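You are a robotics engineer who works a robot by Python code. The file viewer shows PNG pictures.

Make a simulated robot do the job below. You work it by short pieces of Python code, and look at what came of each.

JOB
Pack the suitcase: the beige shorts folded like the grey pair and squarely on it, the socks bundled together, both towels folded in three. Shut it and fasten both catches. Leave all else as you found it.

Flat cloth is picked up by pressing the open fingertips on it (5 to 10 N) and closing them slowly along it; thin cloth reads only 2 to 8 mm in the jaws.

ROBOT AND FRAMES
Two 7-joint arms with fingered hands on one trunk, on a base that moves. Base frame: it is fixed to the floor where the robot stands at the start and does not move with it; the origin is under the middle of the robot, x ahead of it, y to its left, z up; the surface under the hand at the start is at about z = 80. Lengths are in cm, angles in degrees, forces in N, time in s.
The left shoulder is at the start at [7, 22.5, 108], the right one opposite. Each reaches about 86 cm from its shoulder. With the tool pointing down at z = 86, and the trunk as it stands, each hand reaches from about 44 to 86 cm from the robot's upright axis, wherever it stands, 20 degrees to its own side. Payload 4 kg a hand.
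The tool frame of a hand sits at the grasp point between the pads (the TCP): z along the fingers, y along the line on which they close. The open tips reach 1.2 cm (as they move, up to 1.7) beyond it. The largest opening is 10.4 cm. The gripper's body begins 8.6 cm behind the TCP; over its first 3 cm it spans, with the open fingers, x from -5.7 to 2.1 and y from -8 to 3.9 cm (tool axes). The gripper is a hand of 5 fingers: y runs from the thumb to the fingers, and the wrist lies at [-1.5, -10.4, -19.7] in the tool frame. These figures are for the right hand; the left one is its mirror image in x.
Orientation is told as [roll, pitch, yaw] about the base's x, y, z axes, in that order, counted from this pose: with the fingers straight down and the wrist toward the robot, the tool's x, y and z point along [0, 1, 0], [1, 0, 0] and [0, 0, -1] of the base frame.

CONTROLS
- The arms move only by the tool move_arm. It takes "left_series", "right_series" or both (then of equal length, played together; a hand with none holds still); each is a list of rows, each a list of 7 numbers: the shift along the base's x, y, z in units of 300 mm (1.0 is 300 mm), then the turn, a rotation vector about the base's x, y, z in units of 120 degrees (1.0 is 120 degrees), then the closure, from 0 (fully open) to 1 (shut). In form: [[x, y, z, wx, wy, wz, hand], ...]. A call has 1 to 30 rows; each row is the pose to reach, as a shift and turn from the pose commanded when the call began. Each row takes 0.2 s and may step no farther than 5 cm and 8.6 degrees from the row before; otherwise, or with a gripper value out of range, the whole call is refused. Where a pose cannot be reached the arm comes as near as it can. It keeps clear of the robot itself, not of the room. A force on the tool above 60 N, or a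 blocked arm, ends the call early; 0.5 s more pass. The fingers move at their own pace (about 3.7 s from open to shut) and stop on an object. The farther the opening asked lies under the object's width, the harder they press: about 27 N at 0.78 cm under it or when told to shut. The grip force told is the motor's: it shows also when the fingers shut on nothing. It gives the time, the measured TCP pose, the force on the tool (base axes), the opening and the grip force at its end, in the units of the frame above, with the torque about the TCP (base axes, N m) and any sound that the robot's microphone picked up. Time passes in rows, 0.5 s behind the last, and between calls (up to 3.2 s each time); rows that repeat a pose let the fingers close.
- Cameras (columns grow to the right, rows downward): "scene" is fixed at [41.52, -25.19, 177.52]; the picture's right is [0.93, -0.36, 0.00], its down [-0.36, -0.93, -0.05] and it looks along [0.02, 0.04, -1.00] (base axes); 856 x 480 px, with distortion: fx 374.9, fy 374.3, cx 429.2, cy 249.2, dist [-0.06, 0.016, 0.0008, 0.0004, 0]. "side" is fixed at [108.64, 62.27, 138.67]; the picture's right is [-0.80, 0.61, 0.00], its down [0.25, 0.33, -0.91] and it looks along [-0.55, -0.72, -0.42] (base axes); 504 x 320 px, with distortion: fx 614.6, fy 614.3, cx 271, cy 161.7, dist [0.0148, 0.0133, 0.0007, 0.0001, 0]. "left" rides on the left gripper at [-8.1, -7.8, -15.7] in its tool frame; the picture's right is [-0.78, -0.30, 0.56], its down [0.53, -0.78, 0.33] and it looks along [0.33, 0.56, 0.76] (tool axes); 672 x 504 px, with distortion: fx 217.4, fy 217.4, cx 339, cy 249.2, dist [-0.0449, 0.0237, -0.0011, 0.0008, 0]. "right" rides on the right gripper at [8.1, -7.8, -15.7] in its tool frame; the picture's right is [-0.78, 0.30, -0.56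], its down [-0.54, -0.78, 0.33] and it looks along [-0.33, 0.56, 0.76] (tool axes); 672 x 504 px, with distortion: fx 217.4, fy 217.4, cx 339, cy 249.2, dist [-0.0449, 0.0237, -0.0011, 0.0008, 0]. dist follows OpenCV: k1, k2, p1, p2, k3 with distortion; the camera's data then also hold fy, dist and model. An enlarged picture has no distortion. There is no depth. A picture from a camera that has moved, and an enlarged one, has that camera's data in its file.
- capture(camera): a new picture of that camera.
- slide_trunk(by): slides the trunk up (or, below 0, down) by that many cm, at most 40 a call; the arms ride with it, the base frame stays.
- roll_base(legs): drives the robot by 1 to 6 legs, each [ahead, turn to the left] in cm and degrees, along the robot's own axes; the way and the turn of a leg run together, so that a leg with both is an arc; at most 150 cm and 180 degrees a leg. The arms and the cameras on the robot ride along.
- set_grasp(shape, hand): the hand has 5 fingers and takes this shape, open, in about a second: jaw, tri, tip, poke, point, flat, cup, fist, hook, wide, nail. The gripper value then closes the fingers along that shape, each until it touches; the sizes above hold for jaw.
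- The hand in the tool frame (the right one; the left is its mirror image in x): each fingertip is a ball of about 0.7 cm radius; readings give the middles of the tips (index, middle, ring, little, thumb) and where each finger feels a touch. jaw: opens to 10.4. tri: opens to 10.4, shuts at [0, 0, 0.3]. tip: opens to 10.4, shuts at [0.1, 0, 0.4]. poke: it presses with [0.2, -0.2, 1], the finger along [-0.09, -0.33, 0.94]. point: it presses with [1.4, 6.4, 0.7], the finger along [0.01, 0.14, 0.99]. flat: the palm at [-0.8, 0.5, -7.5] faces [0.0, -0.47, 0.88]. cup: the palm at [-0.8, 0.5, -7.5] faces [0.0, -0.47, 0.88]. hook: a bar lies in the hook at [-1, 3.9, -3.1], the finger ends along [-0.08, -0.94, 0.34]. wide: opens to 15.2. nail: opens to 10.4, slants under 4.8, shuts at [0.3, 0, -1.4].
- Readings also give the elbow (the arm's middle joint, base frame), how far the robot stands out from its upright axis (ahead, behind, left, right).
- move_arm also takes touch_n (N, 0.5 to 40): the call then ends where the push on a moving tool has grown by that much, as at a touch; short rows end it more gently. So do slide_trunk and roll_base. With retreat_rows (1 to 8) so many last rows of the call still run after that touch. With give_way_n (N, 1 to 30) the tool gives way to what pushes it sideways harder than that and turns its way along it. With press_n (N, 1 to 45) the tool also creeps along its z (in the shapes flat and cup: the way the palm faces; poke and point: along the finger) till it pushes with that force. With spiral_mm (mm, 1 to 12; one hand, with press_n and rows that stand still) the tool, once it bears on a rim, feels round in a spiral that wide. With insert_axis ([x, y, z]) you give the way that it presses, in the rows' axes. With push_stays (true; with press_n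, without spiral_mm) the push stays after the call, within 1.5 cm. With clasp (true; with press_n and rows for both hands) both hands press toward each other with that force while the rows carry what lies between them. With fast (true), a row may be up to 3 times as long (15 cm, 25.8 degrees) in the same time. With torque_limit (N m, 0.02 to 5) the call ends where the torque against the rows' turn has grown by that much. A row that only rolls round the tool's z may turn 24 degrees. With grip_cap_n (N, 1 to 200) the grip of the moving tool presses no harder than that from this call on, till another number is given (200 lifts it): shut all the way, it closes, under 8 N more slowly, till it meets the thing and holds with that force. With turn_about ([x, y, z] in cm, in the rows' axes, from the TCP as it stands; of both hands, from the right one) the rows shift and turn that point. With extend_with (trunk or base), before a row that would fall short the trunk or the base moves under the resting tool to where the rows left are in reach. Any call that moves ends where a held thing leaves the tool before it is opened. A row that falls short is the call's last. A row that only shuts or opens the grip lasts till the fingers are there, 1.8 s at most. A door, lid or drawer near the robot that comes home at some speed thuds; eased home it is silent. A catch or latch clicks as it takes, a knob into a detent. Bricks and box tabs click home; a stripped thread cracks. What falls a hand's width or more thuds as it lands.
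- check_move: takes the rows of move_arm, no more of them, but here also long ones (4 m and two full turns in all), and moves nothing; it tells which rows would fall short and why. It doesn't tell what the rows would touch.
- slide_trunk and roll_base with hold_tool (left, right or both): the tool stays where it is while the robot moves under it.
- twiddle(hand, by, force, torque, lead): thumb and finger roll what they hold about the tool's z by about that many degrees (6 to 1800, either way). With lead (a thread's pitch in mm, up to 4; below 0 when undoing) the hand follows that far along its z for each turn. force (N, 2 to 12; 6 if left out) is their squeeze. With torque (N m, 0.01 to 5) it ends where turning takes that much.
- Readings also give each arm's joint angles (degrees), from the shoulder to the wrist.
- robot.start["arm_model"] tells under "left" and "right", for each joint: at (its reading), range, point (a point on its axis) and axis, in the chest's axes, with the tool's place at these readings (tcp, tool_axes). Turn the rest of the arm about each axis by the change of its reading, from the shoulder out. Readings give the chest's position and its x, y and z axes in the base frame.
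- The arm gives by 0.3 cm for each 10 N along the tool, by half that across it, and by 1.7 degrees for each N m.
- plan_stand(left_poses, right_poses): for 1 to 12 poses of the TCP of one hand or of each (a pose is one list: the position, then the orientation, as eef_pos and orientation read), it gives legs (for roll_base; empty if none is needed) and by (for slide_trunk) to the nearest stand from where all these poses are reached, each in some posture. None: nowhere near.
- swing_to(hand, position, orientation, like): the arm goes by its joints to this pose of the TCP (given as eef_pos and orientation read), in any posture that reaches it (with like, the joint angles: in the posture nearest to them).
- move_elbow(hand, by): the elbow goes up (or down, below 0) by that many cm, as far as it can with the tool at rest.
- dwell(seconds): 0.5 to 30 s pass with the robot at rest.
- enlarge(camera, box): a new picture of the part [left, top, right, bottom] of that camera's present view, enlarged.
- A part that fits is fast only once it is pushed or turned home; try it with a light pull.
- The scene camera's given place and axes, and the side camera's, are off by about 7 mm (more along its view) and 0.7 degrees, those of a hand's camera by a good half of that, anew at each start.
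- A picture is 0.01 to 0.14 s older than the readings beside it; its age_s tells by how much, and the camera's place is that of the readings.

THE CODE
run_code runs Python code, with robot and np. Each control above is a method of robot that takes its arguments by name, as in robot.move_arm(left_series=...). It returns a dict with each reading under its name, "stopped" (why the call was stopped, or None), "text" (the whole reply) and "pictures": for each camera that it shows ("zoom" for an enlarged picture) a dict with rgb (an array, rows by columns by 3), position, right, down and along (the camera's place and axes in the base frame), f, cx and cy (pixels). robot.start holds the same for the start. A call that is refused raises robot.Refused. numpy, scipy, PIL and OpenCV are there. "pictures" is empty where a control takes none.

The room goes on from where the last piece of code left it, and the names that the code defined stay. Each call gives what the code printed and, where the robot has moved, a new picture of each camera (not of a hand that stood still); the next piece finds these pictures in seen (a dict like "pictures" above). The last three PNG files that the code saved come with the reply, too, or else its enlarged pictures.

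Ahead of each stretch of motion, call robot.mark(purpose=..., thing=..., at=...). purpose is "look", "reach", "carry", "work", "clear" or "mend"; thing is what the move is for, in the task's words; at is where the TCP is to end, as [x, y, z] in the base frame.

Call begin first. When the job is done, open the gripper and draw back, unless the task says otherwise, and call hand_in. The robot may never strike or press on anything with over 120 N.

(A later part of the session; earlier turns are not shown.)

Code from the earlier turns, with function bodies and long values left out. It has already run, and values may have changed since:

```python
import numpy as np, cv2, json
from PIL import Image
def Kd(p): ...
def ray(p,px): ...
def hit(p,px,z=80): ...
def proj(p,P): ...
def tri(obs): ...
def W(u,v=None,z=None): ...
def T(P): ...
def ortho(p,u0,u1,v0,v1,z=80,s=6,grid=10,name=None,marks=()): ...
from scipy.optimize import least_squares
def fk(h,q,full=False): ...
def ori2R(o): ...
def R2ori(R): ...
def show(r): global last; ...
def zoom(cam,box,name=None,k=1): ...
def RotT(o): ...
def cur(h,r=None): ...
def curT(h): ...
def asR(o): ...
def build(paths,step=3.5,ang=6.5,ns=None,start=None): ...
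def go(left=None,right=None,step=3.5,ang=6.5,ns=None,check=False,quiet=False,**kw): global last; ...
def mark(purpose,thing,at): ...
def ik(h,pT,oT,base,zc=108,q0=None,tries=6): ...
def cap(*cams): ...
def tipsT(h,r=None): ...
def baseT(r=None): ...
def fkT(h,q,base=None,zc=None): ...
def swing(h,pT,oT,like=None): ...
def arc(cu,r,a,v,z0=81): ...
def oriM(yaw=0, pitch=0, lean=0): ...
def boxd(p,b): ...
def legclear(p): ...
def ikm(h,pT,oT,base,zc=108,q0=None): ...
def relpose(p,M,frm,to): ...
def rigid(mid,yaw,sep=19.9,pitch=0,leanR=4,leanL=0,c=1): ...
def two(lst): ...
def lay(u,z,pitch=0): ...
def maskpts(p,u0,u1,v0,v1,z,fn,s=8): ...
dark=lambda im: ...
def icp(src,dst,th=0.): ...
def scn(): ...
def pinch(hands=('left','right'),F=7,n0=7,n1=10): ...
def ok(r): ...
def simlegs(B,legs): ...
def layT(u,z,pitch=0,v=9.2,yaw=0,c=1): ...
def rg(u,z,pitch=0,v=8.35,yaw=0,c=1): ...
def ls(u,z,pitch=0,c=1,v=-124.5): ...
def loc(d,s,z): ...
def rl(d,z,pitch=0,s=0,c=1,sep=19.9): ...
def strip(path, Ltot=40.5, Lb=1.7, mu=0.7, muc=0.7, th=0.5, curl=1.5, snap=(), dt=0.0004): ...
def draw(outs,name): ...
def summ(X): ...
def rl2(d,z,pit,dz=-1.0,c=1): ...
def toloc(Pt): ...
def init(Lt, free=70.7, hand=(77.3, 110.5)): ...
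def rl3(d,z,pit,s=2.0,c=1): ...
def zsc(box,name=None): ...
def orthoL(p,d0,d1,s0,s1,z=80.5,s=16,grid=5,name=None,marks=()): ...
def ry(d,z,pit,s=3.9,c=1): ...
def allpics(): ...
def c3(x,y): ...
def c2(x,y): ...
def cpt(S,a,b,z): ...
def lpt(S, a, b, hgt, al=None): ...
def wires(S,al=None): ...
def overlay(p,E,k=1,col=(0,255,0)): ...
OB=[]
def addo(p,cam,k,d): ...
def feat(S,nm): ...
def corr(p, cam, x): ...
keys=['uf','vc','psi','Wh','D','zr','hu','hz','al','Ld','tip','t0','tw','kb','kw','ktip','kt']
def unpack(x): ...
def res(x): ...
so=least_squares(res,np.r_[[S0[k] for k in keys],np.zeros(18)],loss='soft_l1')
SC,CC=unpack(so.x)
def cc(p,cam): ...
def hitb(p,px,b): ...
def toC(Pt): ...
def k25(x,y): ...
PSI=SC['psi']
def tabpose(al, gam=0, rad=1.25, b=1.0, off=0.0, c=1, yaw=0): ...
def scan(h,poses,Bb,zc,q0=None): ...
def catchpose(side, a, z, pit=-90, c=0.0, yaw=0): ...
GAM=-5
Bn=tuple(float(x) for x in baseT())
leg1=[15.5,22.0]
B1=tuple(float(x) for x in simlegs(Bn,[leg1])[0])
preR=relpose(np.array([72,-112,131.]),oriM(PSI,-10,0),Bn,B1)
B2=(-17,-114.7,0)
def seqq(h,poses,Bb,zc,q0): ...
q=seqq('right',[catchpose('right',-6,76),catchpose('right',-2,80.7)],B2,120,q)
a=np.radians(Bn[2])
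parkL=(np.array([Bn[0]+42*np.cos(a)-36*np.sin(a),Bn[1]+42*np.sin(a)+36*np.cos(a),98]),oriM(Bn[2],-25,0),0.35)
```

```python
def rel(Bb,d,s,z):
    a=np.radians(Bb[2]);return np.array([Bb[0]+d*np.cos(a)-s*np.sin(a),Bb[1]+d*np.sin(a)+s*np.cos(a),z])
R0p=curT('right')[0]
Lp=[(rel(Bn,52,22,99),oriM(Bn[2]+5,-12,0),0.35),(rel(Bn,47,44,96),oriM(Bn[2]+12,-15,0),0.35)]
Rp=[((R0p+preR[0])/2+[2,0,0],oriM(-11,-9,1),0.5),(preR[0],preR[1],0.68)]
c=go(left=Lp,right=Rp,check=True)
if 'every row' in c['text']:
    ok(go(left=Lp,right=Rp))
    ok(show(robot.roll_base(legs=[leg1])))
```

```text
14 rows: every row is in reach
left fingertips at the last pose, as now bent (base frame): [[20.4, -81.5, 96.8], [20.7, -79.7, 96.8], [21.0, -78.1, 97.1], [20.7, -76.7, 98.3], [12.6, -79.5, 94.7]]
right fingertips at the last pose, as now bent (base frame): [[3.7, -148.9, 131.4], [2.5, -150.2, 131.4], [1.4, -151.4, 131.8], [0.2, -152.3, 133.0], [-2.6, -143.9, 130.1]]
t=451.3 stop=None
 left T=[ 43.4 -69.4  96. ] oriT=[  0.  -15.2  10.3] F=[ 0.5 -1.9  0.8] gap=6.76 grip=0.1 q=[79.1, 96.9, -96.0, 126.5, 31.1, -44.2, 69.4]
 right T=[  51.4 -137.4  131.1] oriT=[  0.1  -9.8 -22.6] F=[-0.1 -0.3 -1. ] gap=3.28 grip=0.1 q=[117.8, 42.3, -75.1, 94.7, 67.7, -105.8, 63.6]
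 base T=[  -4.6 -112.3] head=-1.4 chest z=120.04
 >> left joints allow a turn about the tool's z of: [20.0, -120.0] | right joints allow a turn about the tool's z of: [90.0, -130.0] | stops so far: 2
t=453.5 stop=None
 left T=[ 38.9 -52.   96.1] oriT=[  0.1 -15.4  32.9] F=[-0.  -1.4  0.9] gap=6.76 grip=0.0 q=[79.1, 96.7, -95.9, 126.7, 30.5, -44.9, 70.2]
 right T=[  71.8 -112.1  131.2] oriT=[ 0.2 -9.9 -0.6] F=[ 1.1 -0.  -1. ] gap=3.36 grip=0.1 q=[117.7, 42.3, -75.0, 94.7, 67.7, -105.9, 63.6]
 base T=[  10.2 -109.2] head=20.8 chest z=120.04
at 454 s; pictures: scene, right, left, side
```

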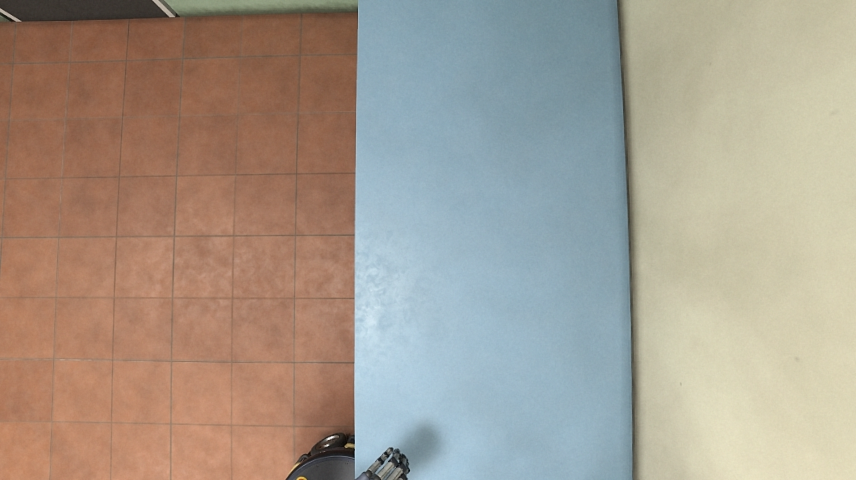

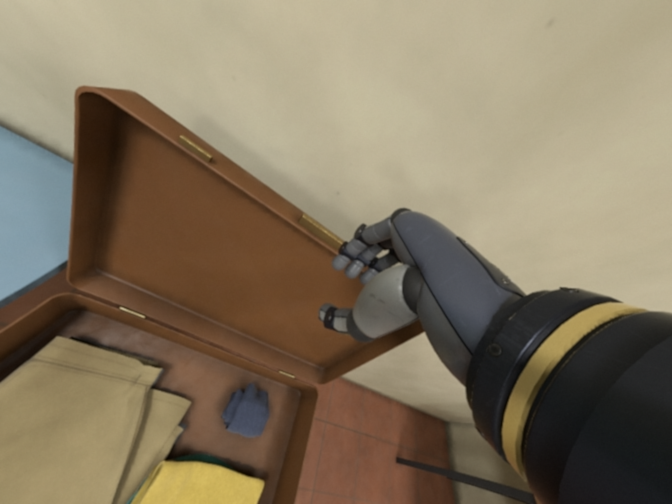

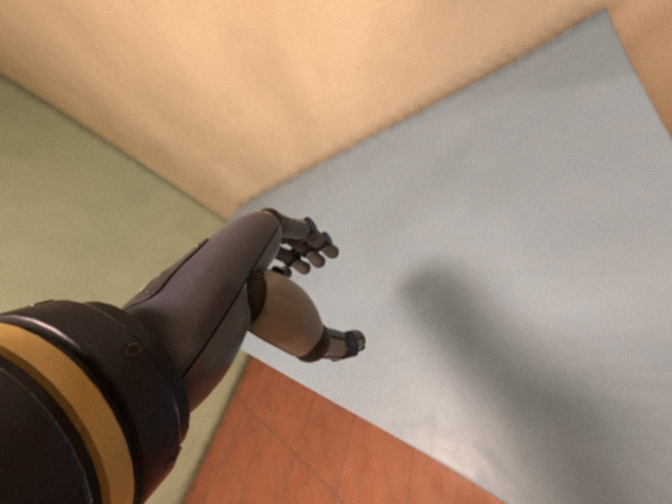

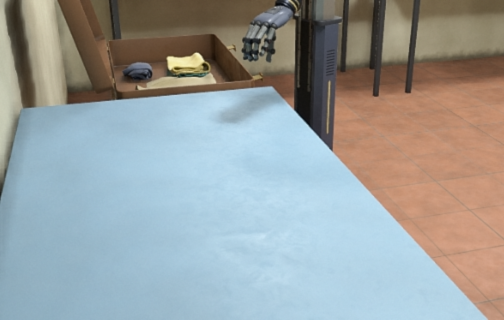

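```python
PC=cap('right')
zt=zoom('right',[270,190,382,274],None);zkp=zoom('right',[140,100,252,184],None)
def wires2(S,al=None):
    E=wires(S,al)
    for sgn in (1,-1):
        tb=[(0,-S['kw']),(-S['ktip'],-S['kw']),(-S['ktip'],S['kw']),(0,S['kw'])]
        for (a,b),(c,d) in zip(tb[:-1],tb[1:]): E.append((lpt(S,a,b+sgn*S['kb'],S['kt'],al),lpt(S,c,d+sgn*S['kb'],S['kt'],al)))
    return E
E=wires2(SC)
Image.fromarray(overlay(cc(zt,'right'),E,2)).save('a1.png');Image.fromarray(overlay(cc(zkp,'right'),E,2)).save('a2.png');Image.fromarray(overlay(cc(PC['right'],'right'),E,2)).save('a3.png')
```

```text
at 454 s; pictures: a1.png, a2.png, a3.png
```

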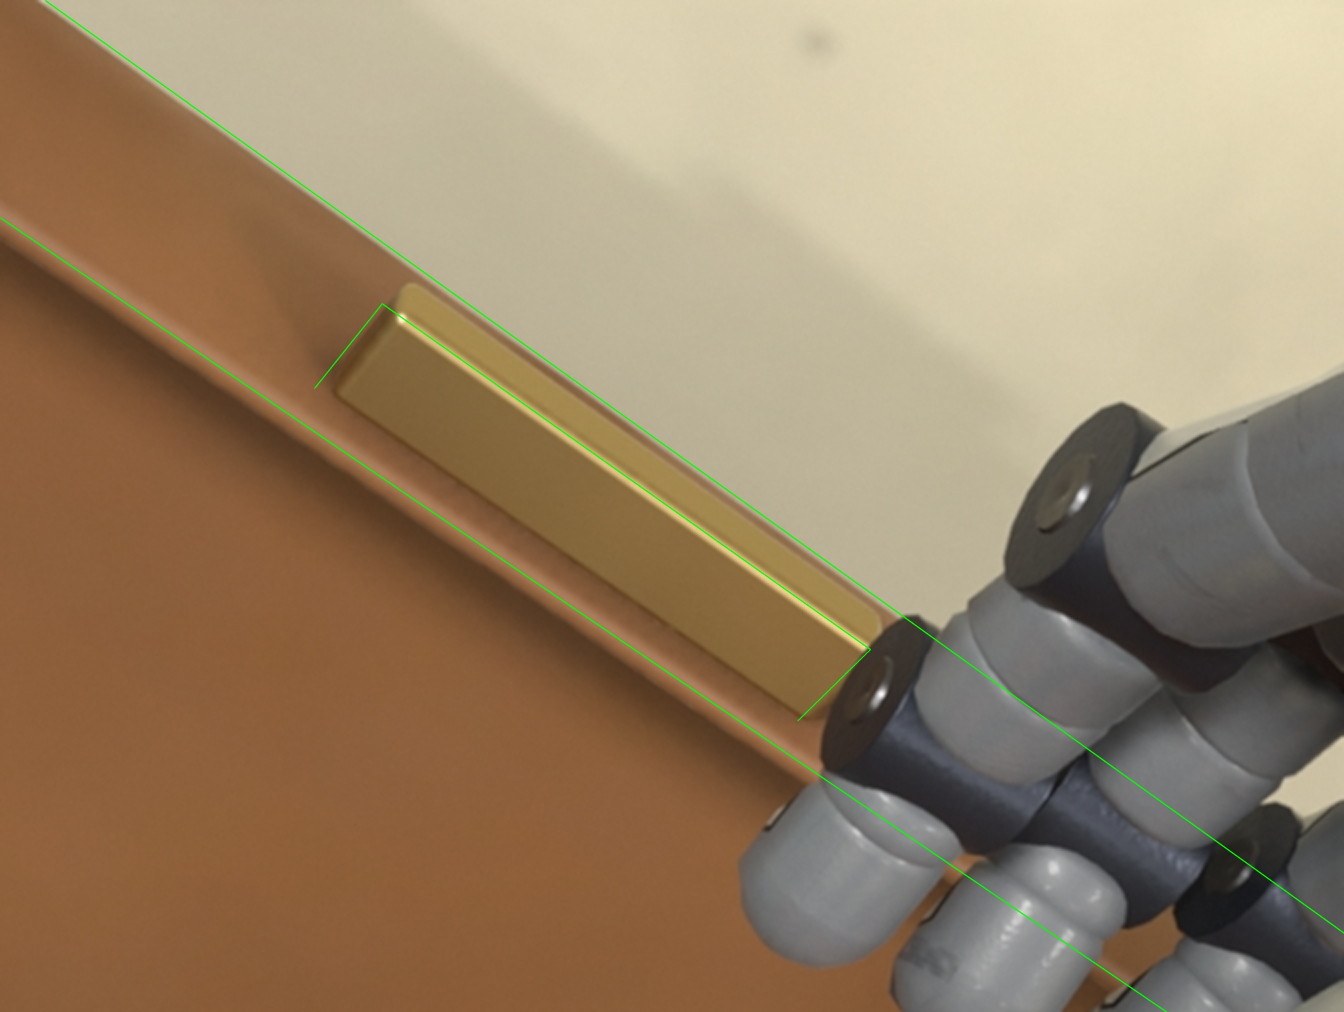

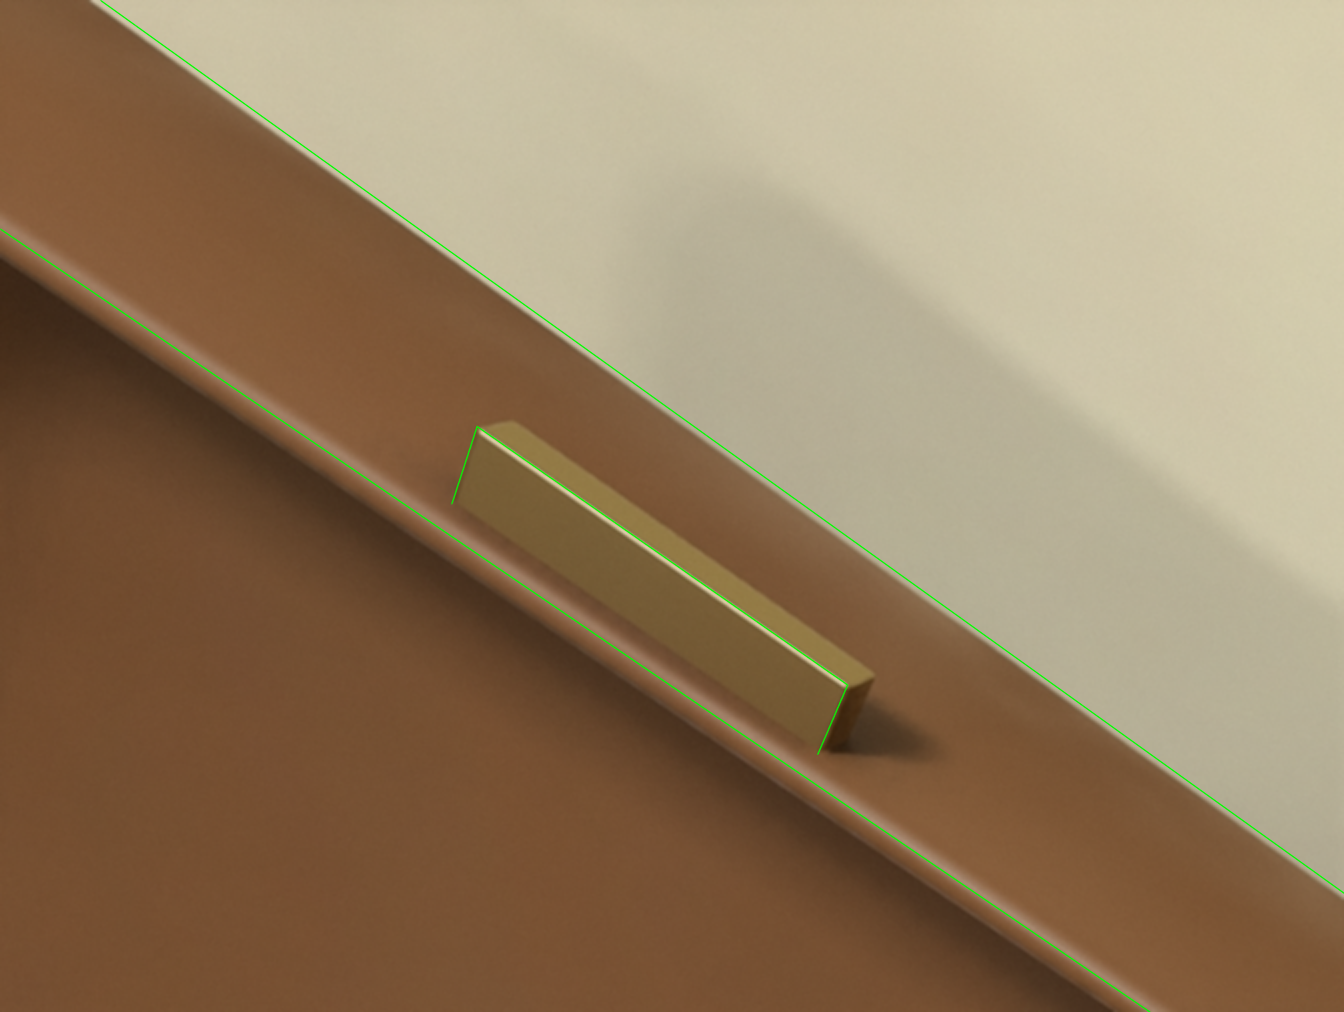

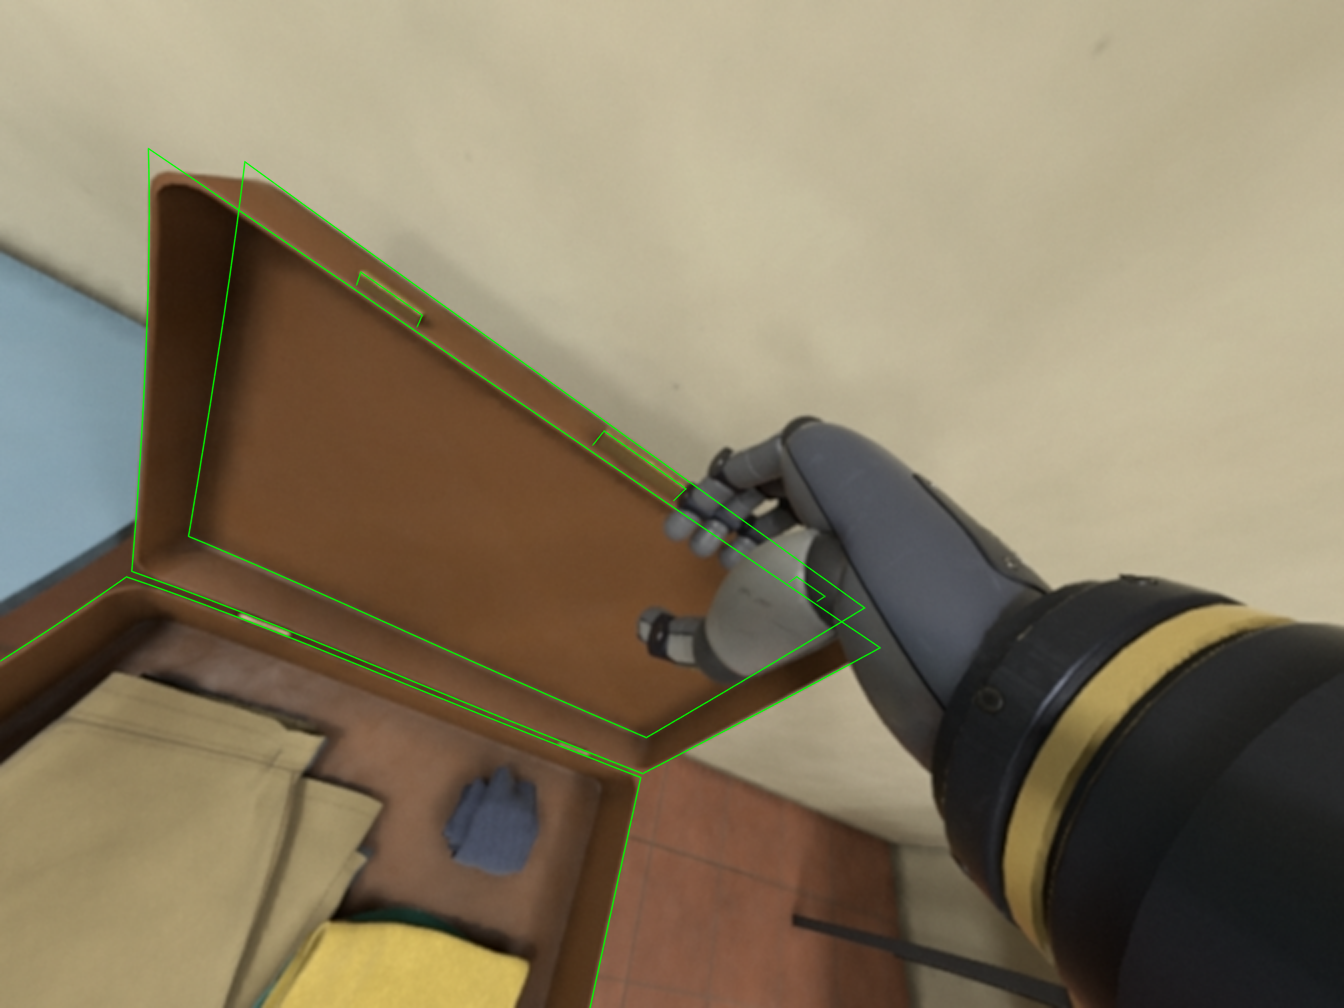

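```python
addo(zt,'right',2,dict(tL=[(402,318)],tR=[(869,649)],LT=[(3,212),(800,752)]))
addo(zkp,'right',2,dict(kLL=[(479,429)],kLR=[(847,686)],LT=[(3,224),(1150,1003)]))
addo(PC['right'],'right',2,dict(H=[(265,625),(575,749)],LL=[(149,230),(134,520)],LR=[(680,753),(840,670)],BR=[(637,800),(592,1000)],BL=[(5,655),(110,585)]))
RY=[ray(p,px)[0]/np.linalg.norm(ray(p,px)[0]) for p,cam,nm,px in OB]
so=least_squares(res,so.x,loss='soft_l1');SC,CC=unpack(so.x);cov=np.linalg.inv(so.jac.T@so.jac);PSI=SC['psi']
print({k:(float(round(SC[k],2)),float(round(np.sqrt(cov[i,i]),2))) for i,k in enumerate(keys)});print({c:v.round(2) for c,v in CC.items()})
def lidhit(p,px,a,al=None):
    o=T(p['position']);d=T(ray(p,px)[0]);p0=lpt(SC,a,0,0,al);n=lpt(SC,a+1,0,0,al)-p0;X=o+((p0-o)@n)/(d@n)*d
    return round(float((X-p0)@(lpt(SC,a,1,0,al)-p0)),2),round(float((X-p0)@(lpt(SC,a,0,1,al)-p0)),2)
print('tab faces',lidhit(cc(zt,'right'),c2(402,318),-SC['tip']),lidhit(cc(zt,'right'),c2(412,283),-SC['tip']),'keeper',lidhit(cc(zkp,'right'),c2(847,686),-SC['ktip']),lidhit(cc(zkp,'right'),c2(875,676),-SC['ktip']))
A0=SC['al']
pth=[(np.array([81.5,-111,129.]),oriM(PSI,3,0),0.68),tabpose(A0,GAM,rad=3.6,off=-0.1,c=0.68)]
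c=go(right=pth,check=True)
if 'every row' in c['text']:
    mark('reach','suitcase lid, its tab',tabpose(A0,GAM)[0])
    ok(go(right=pth,ns=[4,4]))
```

```text
{'uf': (32.05, 0.19), 'vc': (-111.18, 0.27), 'psi': (-0.69, 0.14), 'Wh': (31.76, 0.09), 'D': (41.78, 0.32), 'zr': (81.29, 0.31), 'hu': (0.3, 0.3), 'hz': (0.07, 0.08), 'al': (104.0, 0.24), 'Ld': (5.55, 0.14), 'tip': (1.56, 0.09), 't0': (0.95, 0.19), 'tw': (3.84, 0.08), 'kb': (19.88, 0.11), 'kw': (1.99, 0.07), 'ktip': (0.92, 0.08), 'kt': (0.66, 0.17)}
{'left': array([ 0.2 , -0.18,  0.31,  0.1 ,  0.22, -0.3 ]), 'right': array([-0.09,  0.01, -0.59, -0.11,  0.54, -0.21]), 'side': array([-0.47,  0.17, -0.4 , -0.21,  0.01, -0.49])}
tab faces (3.72, 0.98) (3.77, 1.92) keeper (17.91, 0.65) (17.89, 1.2)
5 rows: every row is in reach
right fingertips at the last pose, as now bent (base frame): [[44.8, -134.2, 124.6], [44.1, -135.8, 124.6], [43.6, -137.3, 124.9], [43.4, -138.9, 126.1], [40.0, -133.0, 125.4]]
t=455.7 stop=None
 left T=[ 39. -52.  96.] oriT=[  0.1 -15.4  32.9] F=[-0.2 -1.9  0.3] gap=6.76 grip=0.1 q=[79.1, 96.7, -95.9, 126.7, 30.5, -44.9, 70.2]
 right T=[  86.4 -110.8  125.4] oriT=[-0.   9.  -0.8] F=[ 0.5 -0.3 -0.6] gap=3.36 grip=0.0 q=[111.4, 20.0, -76.6, 33.6, 68.0, -94.8, 31.4]
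 base T=[  10.2 -109.2] head=20.8 chest z=120.04
 >> right joints allow a turn about the tool's z of: [20.0, -40.0] | stops so far: 2
at 456 s; pictures: scene, right, side
```

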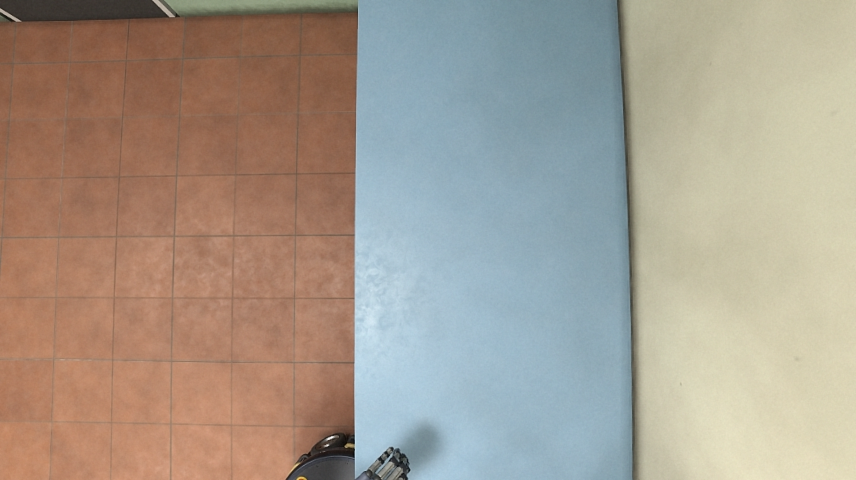

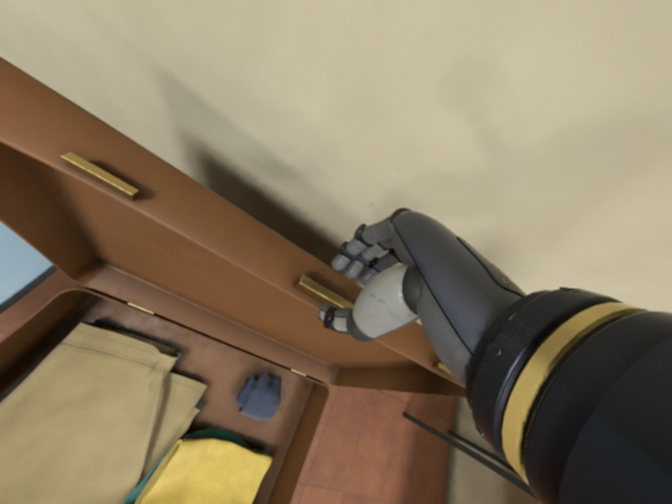

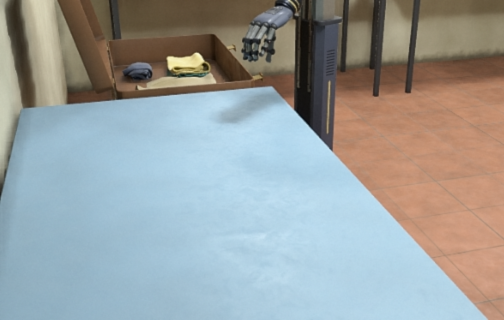

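```python
zt2=zoom('right',[280,240,400,335],None)
q=cc(zt2,'right');im=overlay(q,wires2(SC),2)
for t in tipsT('right'):
    px=(proj(q,W(t)[None])[0]+0.5)*2-0.5;rr=0.7*q['f']*2/((W(t)-q['position'])@q['along']);cv2.circle(im,(int(px[0]),int(px[1])),int(rr),(255,0,0),1)
Image.fromarray(im).save('a1.png')
def inlid(Pt,al):
    p0=lpt(SC,0,0,0,al);x=np.array(Pt)-p0
    return np.array([x@(lpt(SC,1,0,0,al)-p0),x@(lpt(SC,0,1,0,al)-p0),x@(lpt(SC,0,0,1,al)-p0)])
print([inlid(t,A0).round(2).tolist() for t in tipsT('right')])
```

```text
[[-3.47, 1.69, 3.75], [-3.33, -0.02, 3.79], [-3.73, -1.64, 3.69], [-5.04, -3.22, 3.77], [-3.08, 1.06, -1.15]]
at 456 s; pictures: a1.png
```

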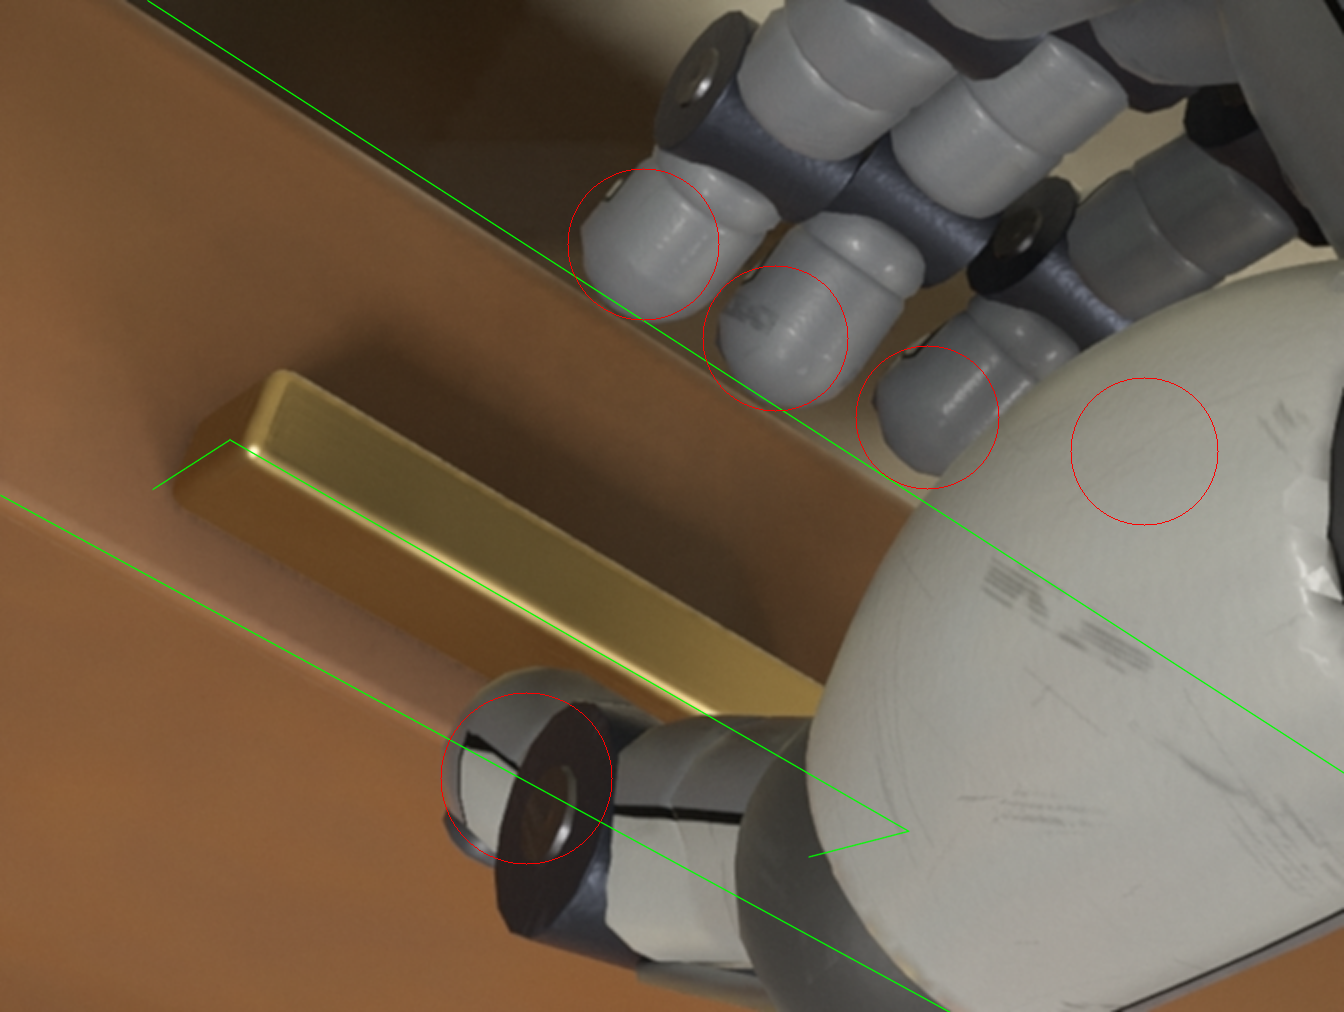

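```python
def tabpose(al,gam=GAM,rad=1.2,b=1.0,off=0.0,c=1,yaw=0):
    return (lpt(SC,-rad,b,1.42+off,al),oriM(PSI+yaw,al-90+gam,0),c)
r=go(right=[tabpose(A0,rad=1.6,off=-0.1,c=0.68),tabpose(A0,rad=0.55,off=-0.1,c=0.68)],ns=[3,6],touch_n=5)
print(inlid(curT('right')[0],A0).round(2),[inlid(t,A0).round(2).tolist() for t in tipsT('right')])
print([l for l in r['text'].split('\n') if 'touch' in l])
```

```text
t=458.4 stop=stopped in row 9 (right hand): the force on the tool changed by as much as was asked; the commanded pose now lies on the row's line, as far along as the tool got
 left T=[ 39. -52.  96.] oriT=[  0.1 -15.3  32.9] F=[-0.3 -2.   0.5] gap=6.76 grip=0.1 q=[79.1, 96.8, -95.9, 126.7, 30.7, -44.9, 70.1]
 right T=[  85.8 -110.8  122.7] oriT=[-0.1  8.9 -0.4] F=[-0.7  0.6  0.5] gap=3.36 grip=0.0 q=[109.0, 25.2, -78.6, 44.5, 70.1, -94.0, 36.9]
 base T=[  10.2 -109.2] head=20.8 chest z=119.98
 >> right joints allow a turn about the tool's z of: [30.0, -50.0] | stops so far: 2 | stopped in row 9 (right hand): the force on the tool changed by as much as was asked; the commanded pose now lies on the row's line, as far along as the tool got
[-0.87  1.05  1.35] [[-0.74, 1.68, 3.76], [-0.61, -0.12, 3.71], [-1.02, -1.65, 3.73], [-2.33, -3.23, 3.81], [-0.35, 1.01, -1.14]]
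['right_touch: [[1.05, 2.48, 1.21], -, -, -, -]']
at 458 s; pictures: scene, right, side
```

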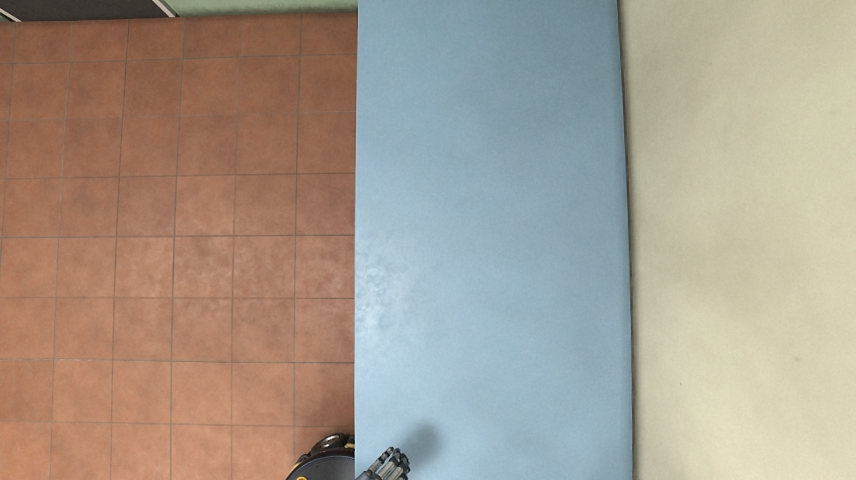

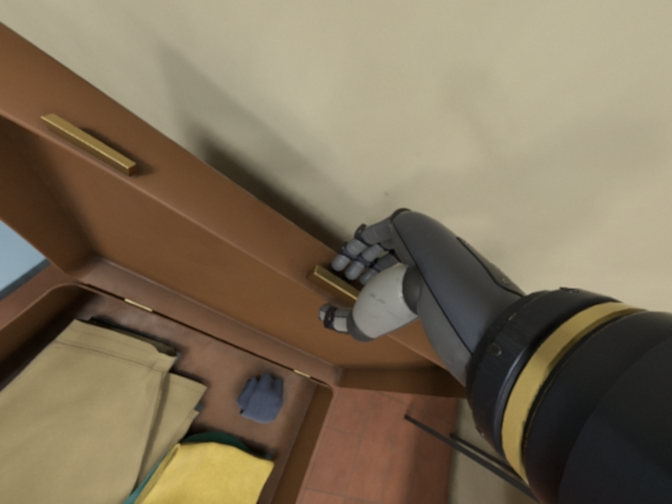

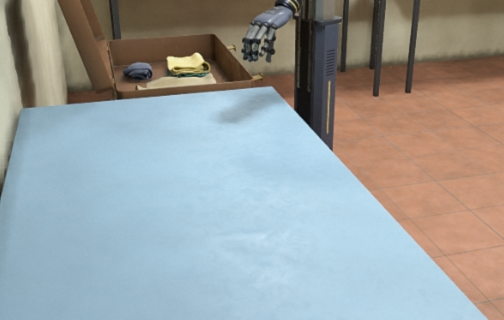

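```python
r=ok(go(right=[tabpose(A0,rad=1.28,off=-0.1,c=0.72),tabpose(A0,rad=1.25,off=-0.1,c=1.0),tabpose(A0,rad=1.25,off=-0.1,c=1.0)],ns=[2,5,3],grip_cap_n=200))
print(inlid(curT('right')[0],A0).round(2),[inlid(t,A0).round(2).tolist() for t in tipsT('right')])
print([l for l in r['text'].split('\n') if 'touch' in l or 'torque' in l])
zt3=zoom('right',[280,240,400,335],'a1.png',k=1.5)
```

```text
t=461.4 stop=None
 left T=[ 38.9 -52.   96. ] oriT=[  0.1 -15.4  32.9] F=[-0.5 -2.3  1. ] gap=6.76 grip=0.1 q=[79.1, 96.8, -95.9, 126.7, 30.7, -44.9, 70.1]
 right T=[  85.7 -110.8  123.1] oriT=[-0.   9.  -0.7] F=[-1.2  0.2 -0.5] gap=1.04 grip=27.8 q=[109.3, 24.8, -78.5, 43.6, 70.1, -94.2, 36.7]
 base T=[  10.2 -109.2] head=20.8 chest z=119.98
 >> right joints allow a turn about the tool's z of: [30.0, -50.0] | stops so far: 2
[-1.21  1.    1.23] [[-1.05, 1.49, 2.38], [-0.99, -0.13, 2.37], [-1.28, -1.86, 2.35], [-2.54, -3.16, 2.12], [-1.01, 1.0, 0.4]]
['left_wrist_torque: [0.07, 0.09, 0.28]', 'right_wrist_torque: [-0.12, 0.15, 0.12]', 'right_touch: [[0.44, 0.56, 0.18], [-1.1, 0.69, 0.31], [-2.76, 0.56, -0.01], -, [-0.02, -0.47, 0.27]]']
at 461 s; pictures: scene, right, side, a1.png
```

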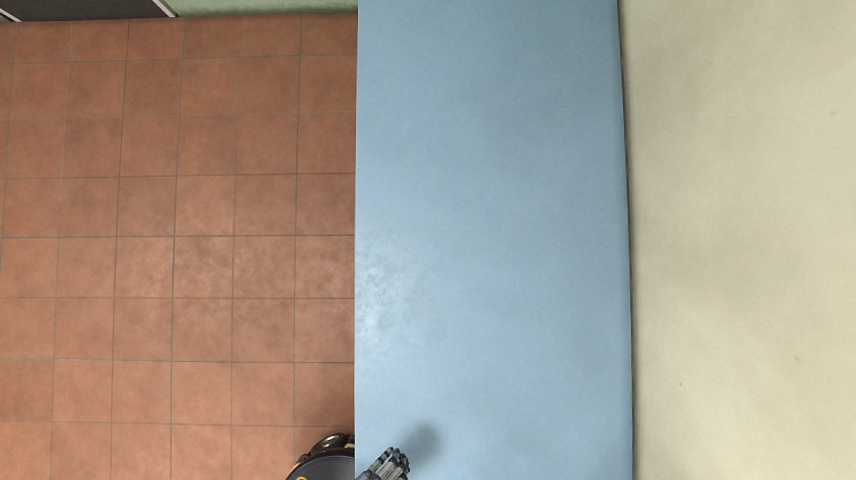

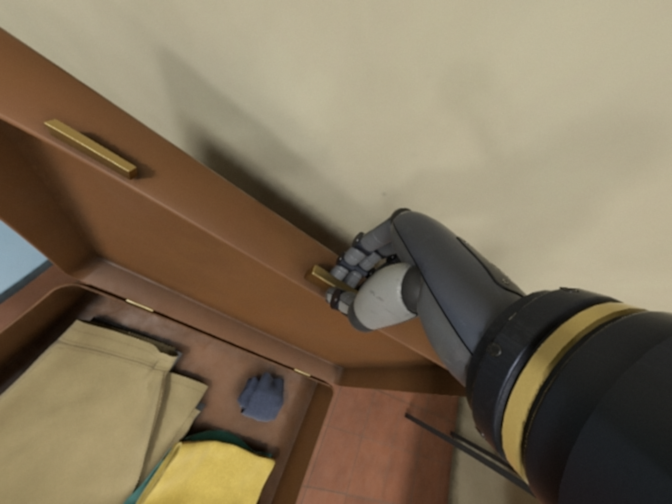

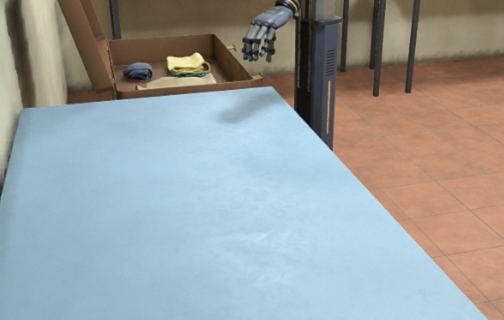

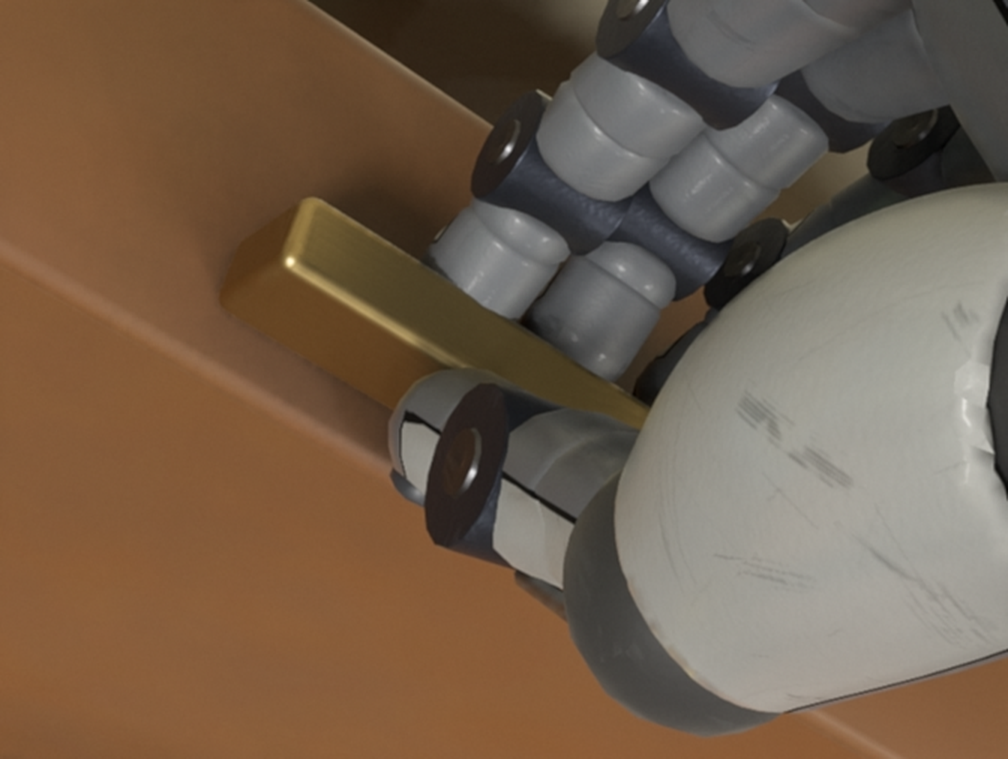

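```python
def arc(a0,a1,n,rad=1.12,ease=True):
    t=np.linspace(0,1,n+1)[1:]
    if ease: t=0.35*t+0.65*(0.5-0.5*np.cos(np.pi*t))
    return [tabpose(a0+(a1-a0)*x,rad=rad,off=-0.1) for x in t]
def lidstate(r,al):
    p,_=curT('right');F=T(r['right_force']);e=lpt(SC,1,0,0,al)-lpt(SC,0,0,0,al);n=lpt(SC,0,0,1,al)-lpt(SC,0,0,0,al)
    print('TCP in lid',inlid(p,al).round(2),'F inward %.1f, opening %.1f, side %.1f'%(F@e,F@n,F[1]),[l for l in r['text'].split('\n') if 'right_touch' in l or 'right_wrist_torque' in l or 'sound' in l])
pth=arc(A0,73,14)
c=go(right=pth,check=True)
if 'every row' in c['text']:
    mark('work','suitcase lid, shut it',tabpose(73)[0])
    r=ok(go(right=pth));lidstate(r,73)
    zt3=zoom('right',[280,240,400,335],'a1.png',k=1.5)
```

```text
14 rows: every row is in reach
right fingertips at the last pose, as now bent (base frame): [[21.4, -125.4, 123.1], [20.9, -126.9, 123.1], [20.2, -128.5, 123.4], [19.2, -129.6, 124.5], [19.6, -125.3, 122.6]]
t=464.7 stop=None
 left T=[ 38.9 -52.   96. ] oriT=[  0.1 -15.4  32.9] F=[ 0.7 -1.8  1.8] gap=6.76 grip=0.1 q=[79.1, 96.7, -96.0, 126.7, 30.5, -44.9, 70.3]
 right T=[  62.7 -110.6  123.1] oriT=[  0.1 -21.8  -0.8] F=[ 0.  -0.1  0.9] gap=1.0 grip=27.1 q=[124.7, 46.9, -89.9, 128.3, 65.5, -104.9, 93.3]
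 base T=[  10.2 -109.2] head=20.8 chest z=120.06
 >> right joints allow a turn about the tool's z of: [100.0, -250.0] | stops so far: 2
TCP in lid [-1.21  0.96  1.34] F inward -0.9, opening 0.3, side -0.1 ['right_wrist_torque: [-0.2, 0.01, 0.47]', 'right_touch: [[0.39, 0.69, 0.3], [-1.07, 0.69, 0.24], [-2.73, 0.69, -0.04], -, [0.01, -0.26, 0.19]]']
at 465 s; pictures: scene, right, side, a1.png
```

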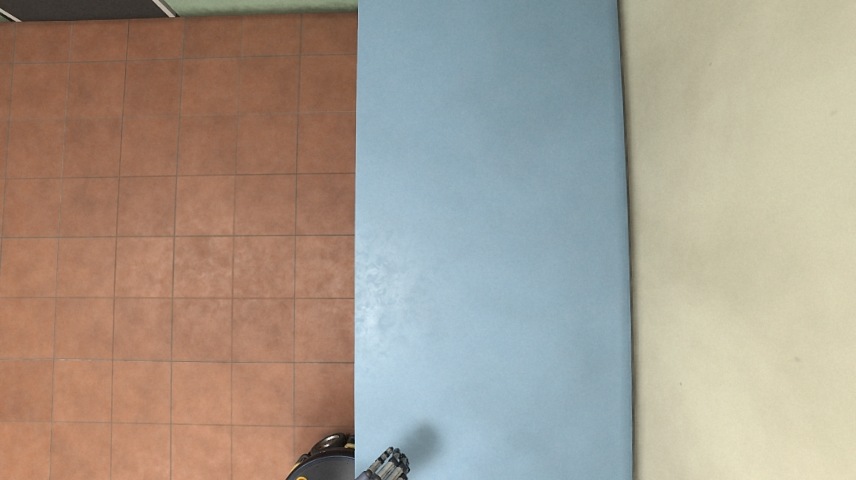

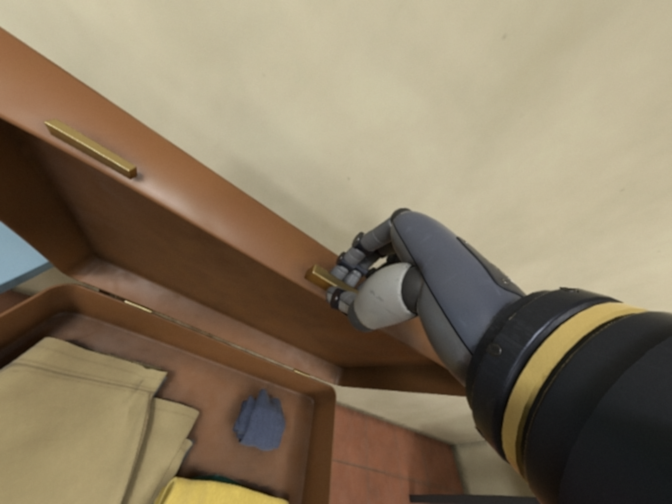

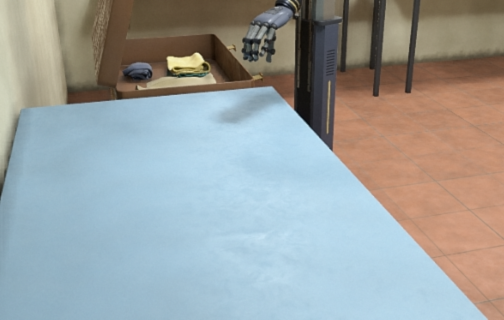

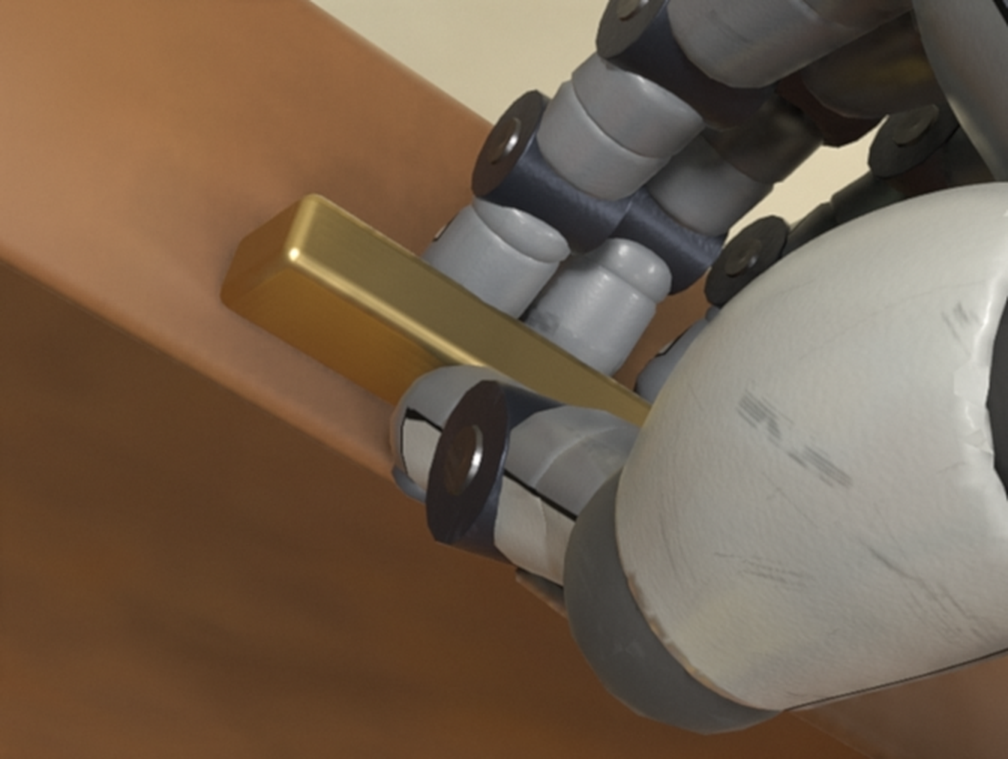

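```python
Bc=tuple(float(x) for x in baseT())
for lg in ([-26,-20.8],[-28,-20.8],[-27,-14],[-29,-14]):
    Bb=tuple(float(x) for x in simlegs(Bc,[lg])[0])
    o,Q=scan('right',[tabpose(a) for a in (73,62,52,44,36,28,18,9,0)],Bb,120,[110,15,-75,60,60,-75,50])
    print(lg,Bb,o,Q[0][0])
    print('    ',scan('right',[catchpose('right',-6,76),catchpose('right',-2,80.7)],Bb,120,[3,31,-65,81,-119,-90,136])[0],scan('left',[catchpose('left',-6,76),catchpose('left',-2,80.7)],Bb,120,[3,31,-65,81,-119,-90,136])[0])
```

```text
[-26, -20.8] (-15.3, -113.9, 0.0) [17.9, 32.9, 30.3, 20.1, 5.8, 15.8, 24.5, 24.6, 21.9] [107.  -5. -87.  38.  56. -63.  51.]
     [24.9, 32.3] [24.8, 32.2]
[-28, -20.8] (-17.2, -114.3, 0.0) [10.2, 30.9, 32.9, 22.6, 10.8, 17.9, 24.5, 24.6, 20.3] [107. -13. -87.  21.  60. -57.  42.]
     [25.2, 32.4] [24.9, 31.4]
[-27, -14] (-16.0, -115.7, 6.8) [26.7, 35.2, 24.6, 16.3, 3.6, -1.0, -6.8, 18.4, 21.9] [105.   4. -83.  46.  49. -68.  54.]
     [24.6, 32.2] [25.0, 28.6]
[-29, -14] (-17.9, -116.1, 6.8) [21.7, 37.6, 29.0, 18.6, 7.5, 18.4, 24.6, 24.6, 21.4] [106.  -1. -86.  34.  54. -63.  50.]
     [24.7, 32.1] [24.6, 28.1]
at 465 s; pictures: none, as the robot has not moved
```

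```python
r=show(robot.roll_base(legs=[[-27.3,-20.8]],hold_tool='right'));lidstate(r,73)
print([l for l in r['text'].split('\n') if not any(l.startswith(k) for k in ('left_','right_'))])
zt3=zoom('right',[280,240,400,335],'a1.png',k=1.5)
c=go(right=arc(73,4,26),check=True)
```

```text
t=470.8 stop=None
 left T=[ 31.2 -71.2  96.1] oriT=[  0.2 -15.5  11.6] F=[ 0.5 -2.5 -0.3] gap=6.76 grip=0.1 q=[78.4, 96.7, -95.3, 126.8, 30.3, -45.0, 70.5]
 right T=[  62.9 -111.7  123.1] oriT=[  0.3 -21.6  -1.4] F=[-0.3 -7.7  1.7] gap=1.04 grip=26.9 q=[107.3, -8.7, -88.7, 29.4, 60.2, -59.7, 46.7]
 base T=[ -16.5 -114. ] head=-0.5 chest z=120.03
TCP in lid [-1.13 -0.14  1.49] F inward -1.7, opening 0.3, side -7.7 ['right_wrist_torque: [0.05, 0.4, 0.36]', 'right_touch: [[0.48, 0.56, 0.25], [-1.11, 0.61, 0.2], [-2.76, 0.68, 0.05], -, [-0.09, -0.35, 0.1]]']
['time_s: 470.8', 'trunk travel left (down, up): [-69.5, 24.5]', 'robot x, y, heading: [-55.17, -101.14, -20.9]', 'stands out: [83.0, 27.0, 62.0, 31.0]', 'chest position: [-55.17, -101.4, 120.03]', 'chest axes: [[0.9337, -0.358, 0.0001], [0.358, 0.9337, 0.0011], [-0.0005, -0.001, 1.0]]', 'stops so far: 2']
26 rows: every row is in reach
right fingertips at the last pose, as now bent (base frame): [[-8.8, -113.7, 86.6], [-9.3, -115.1, 86.7], [-10.1, -116.6, 86.8], [-11.8, -117.5, 86.6], [-9.1, -114.1, 84.8]]
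at 471 s; pictures: scene, right, left, side, a1.png
```

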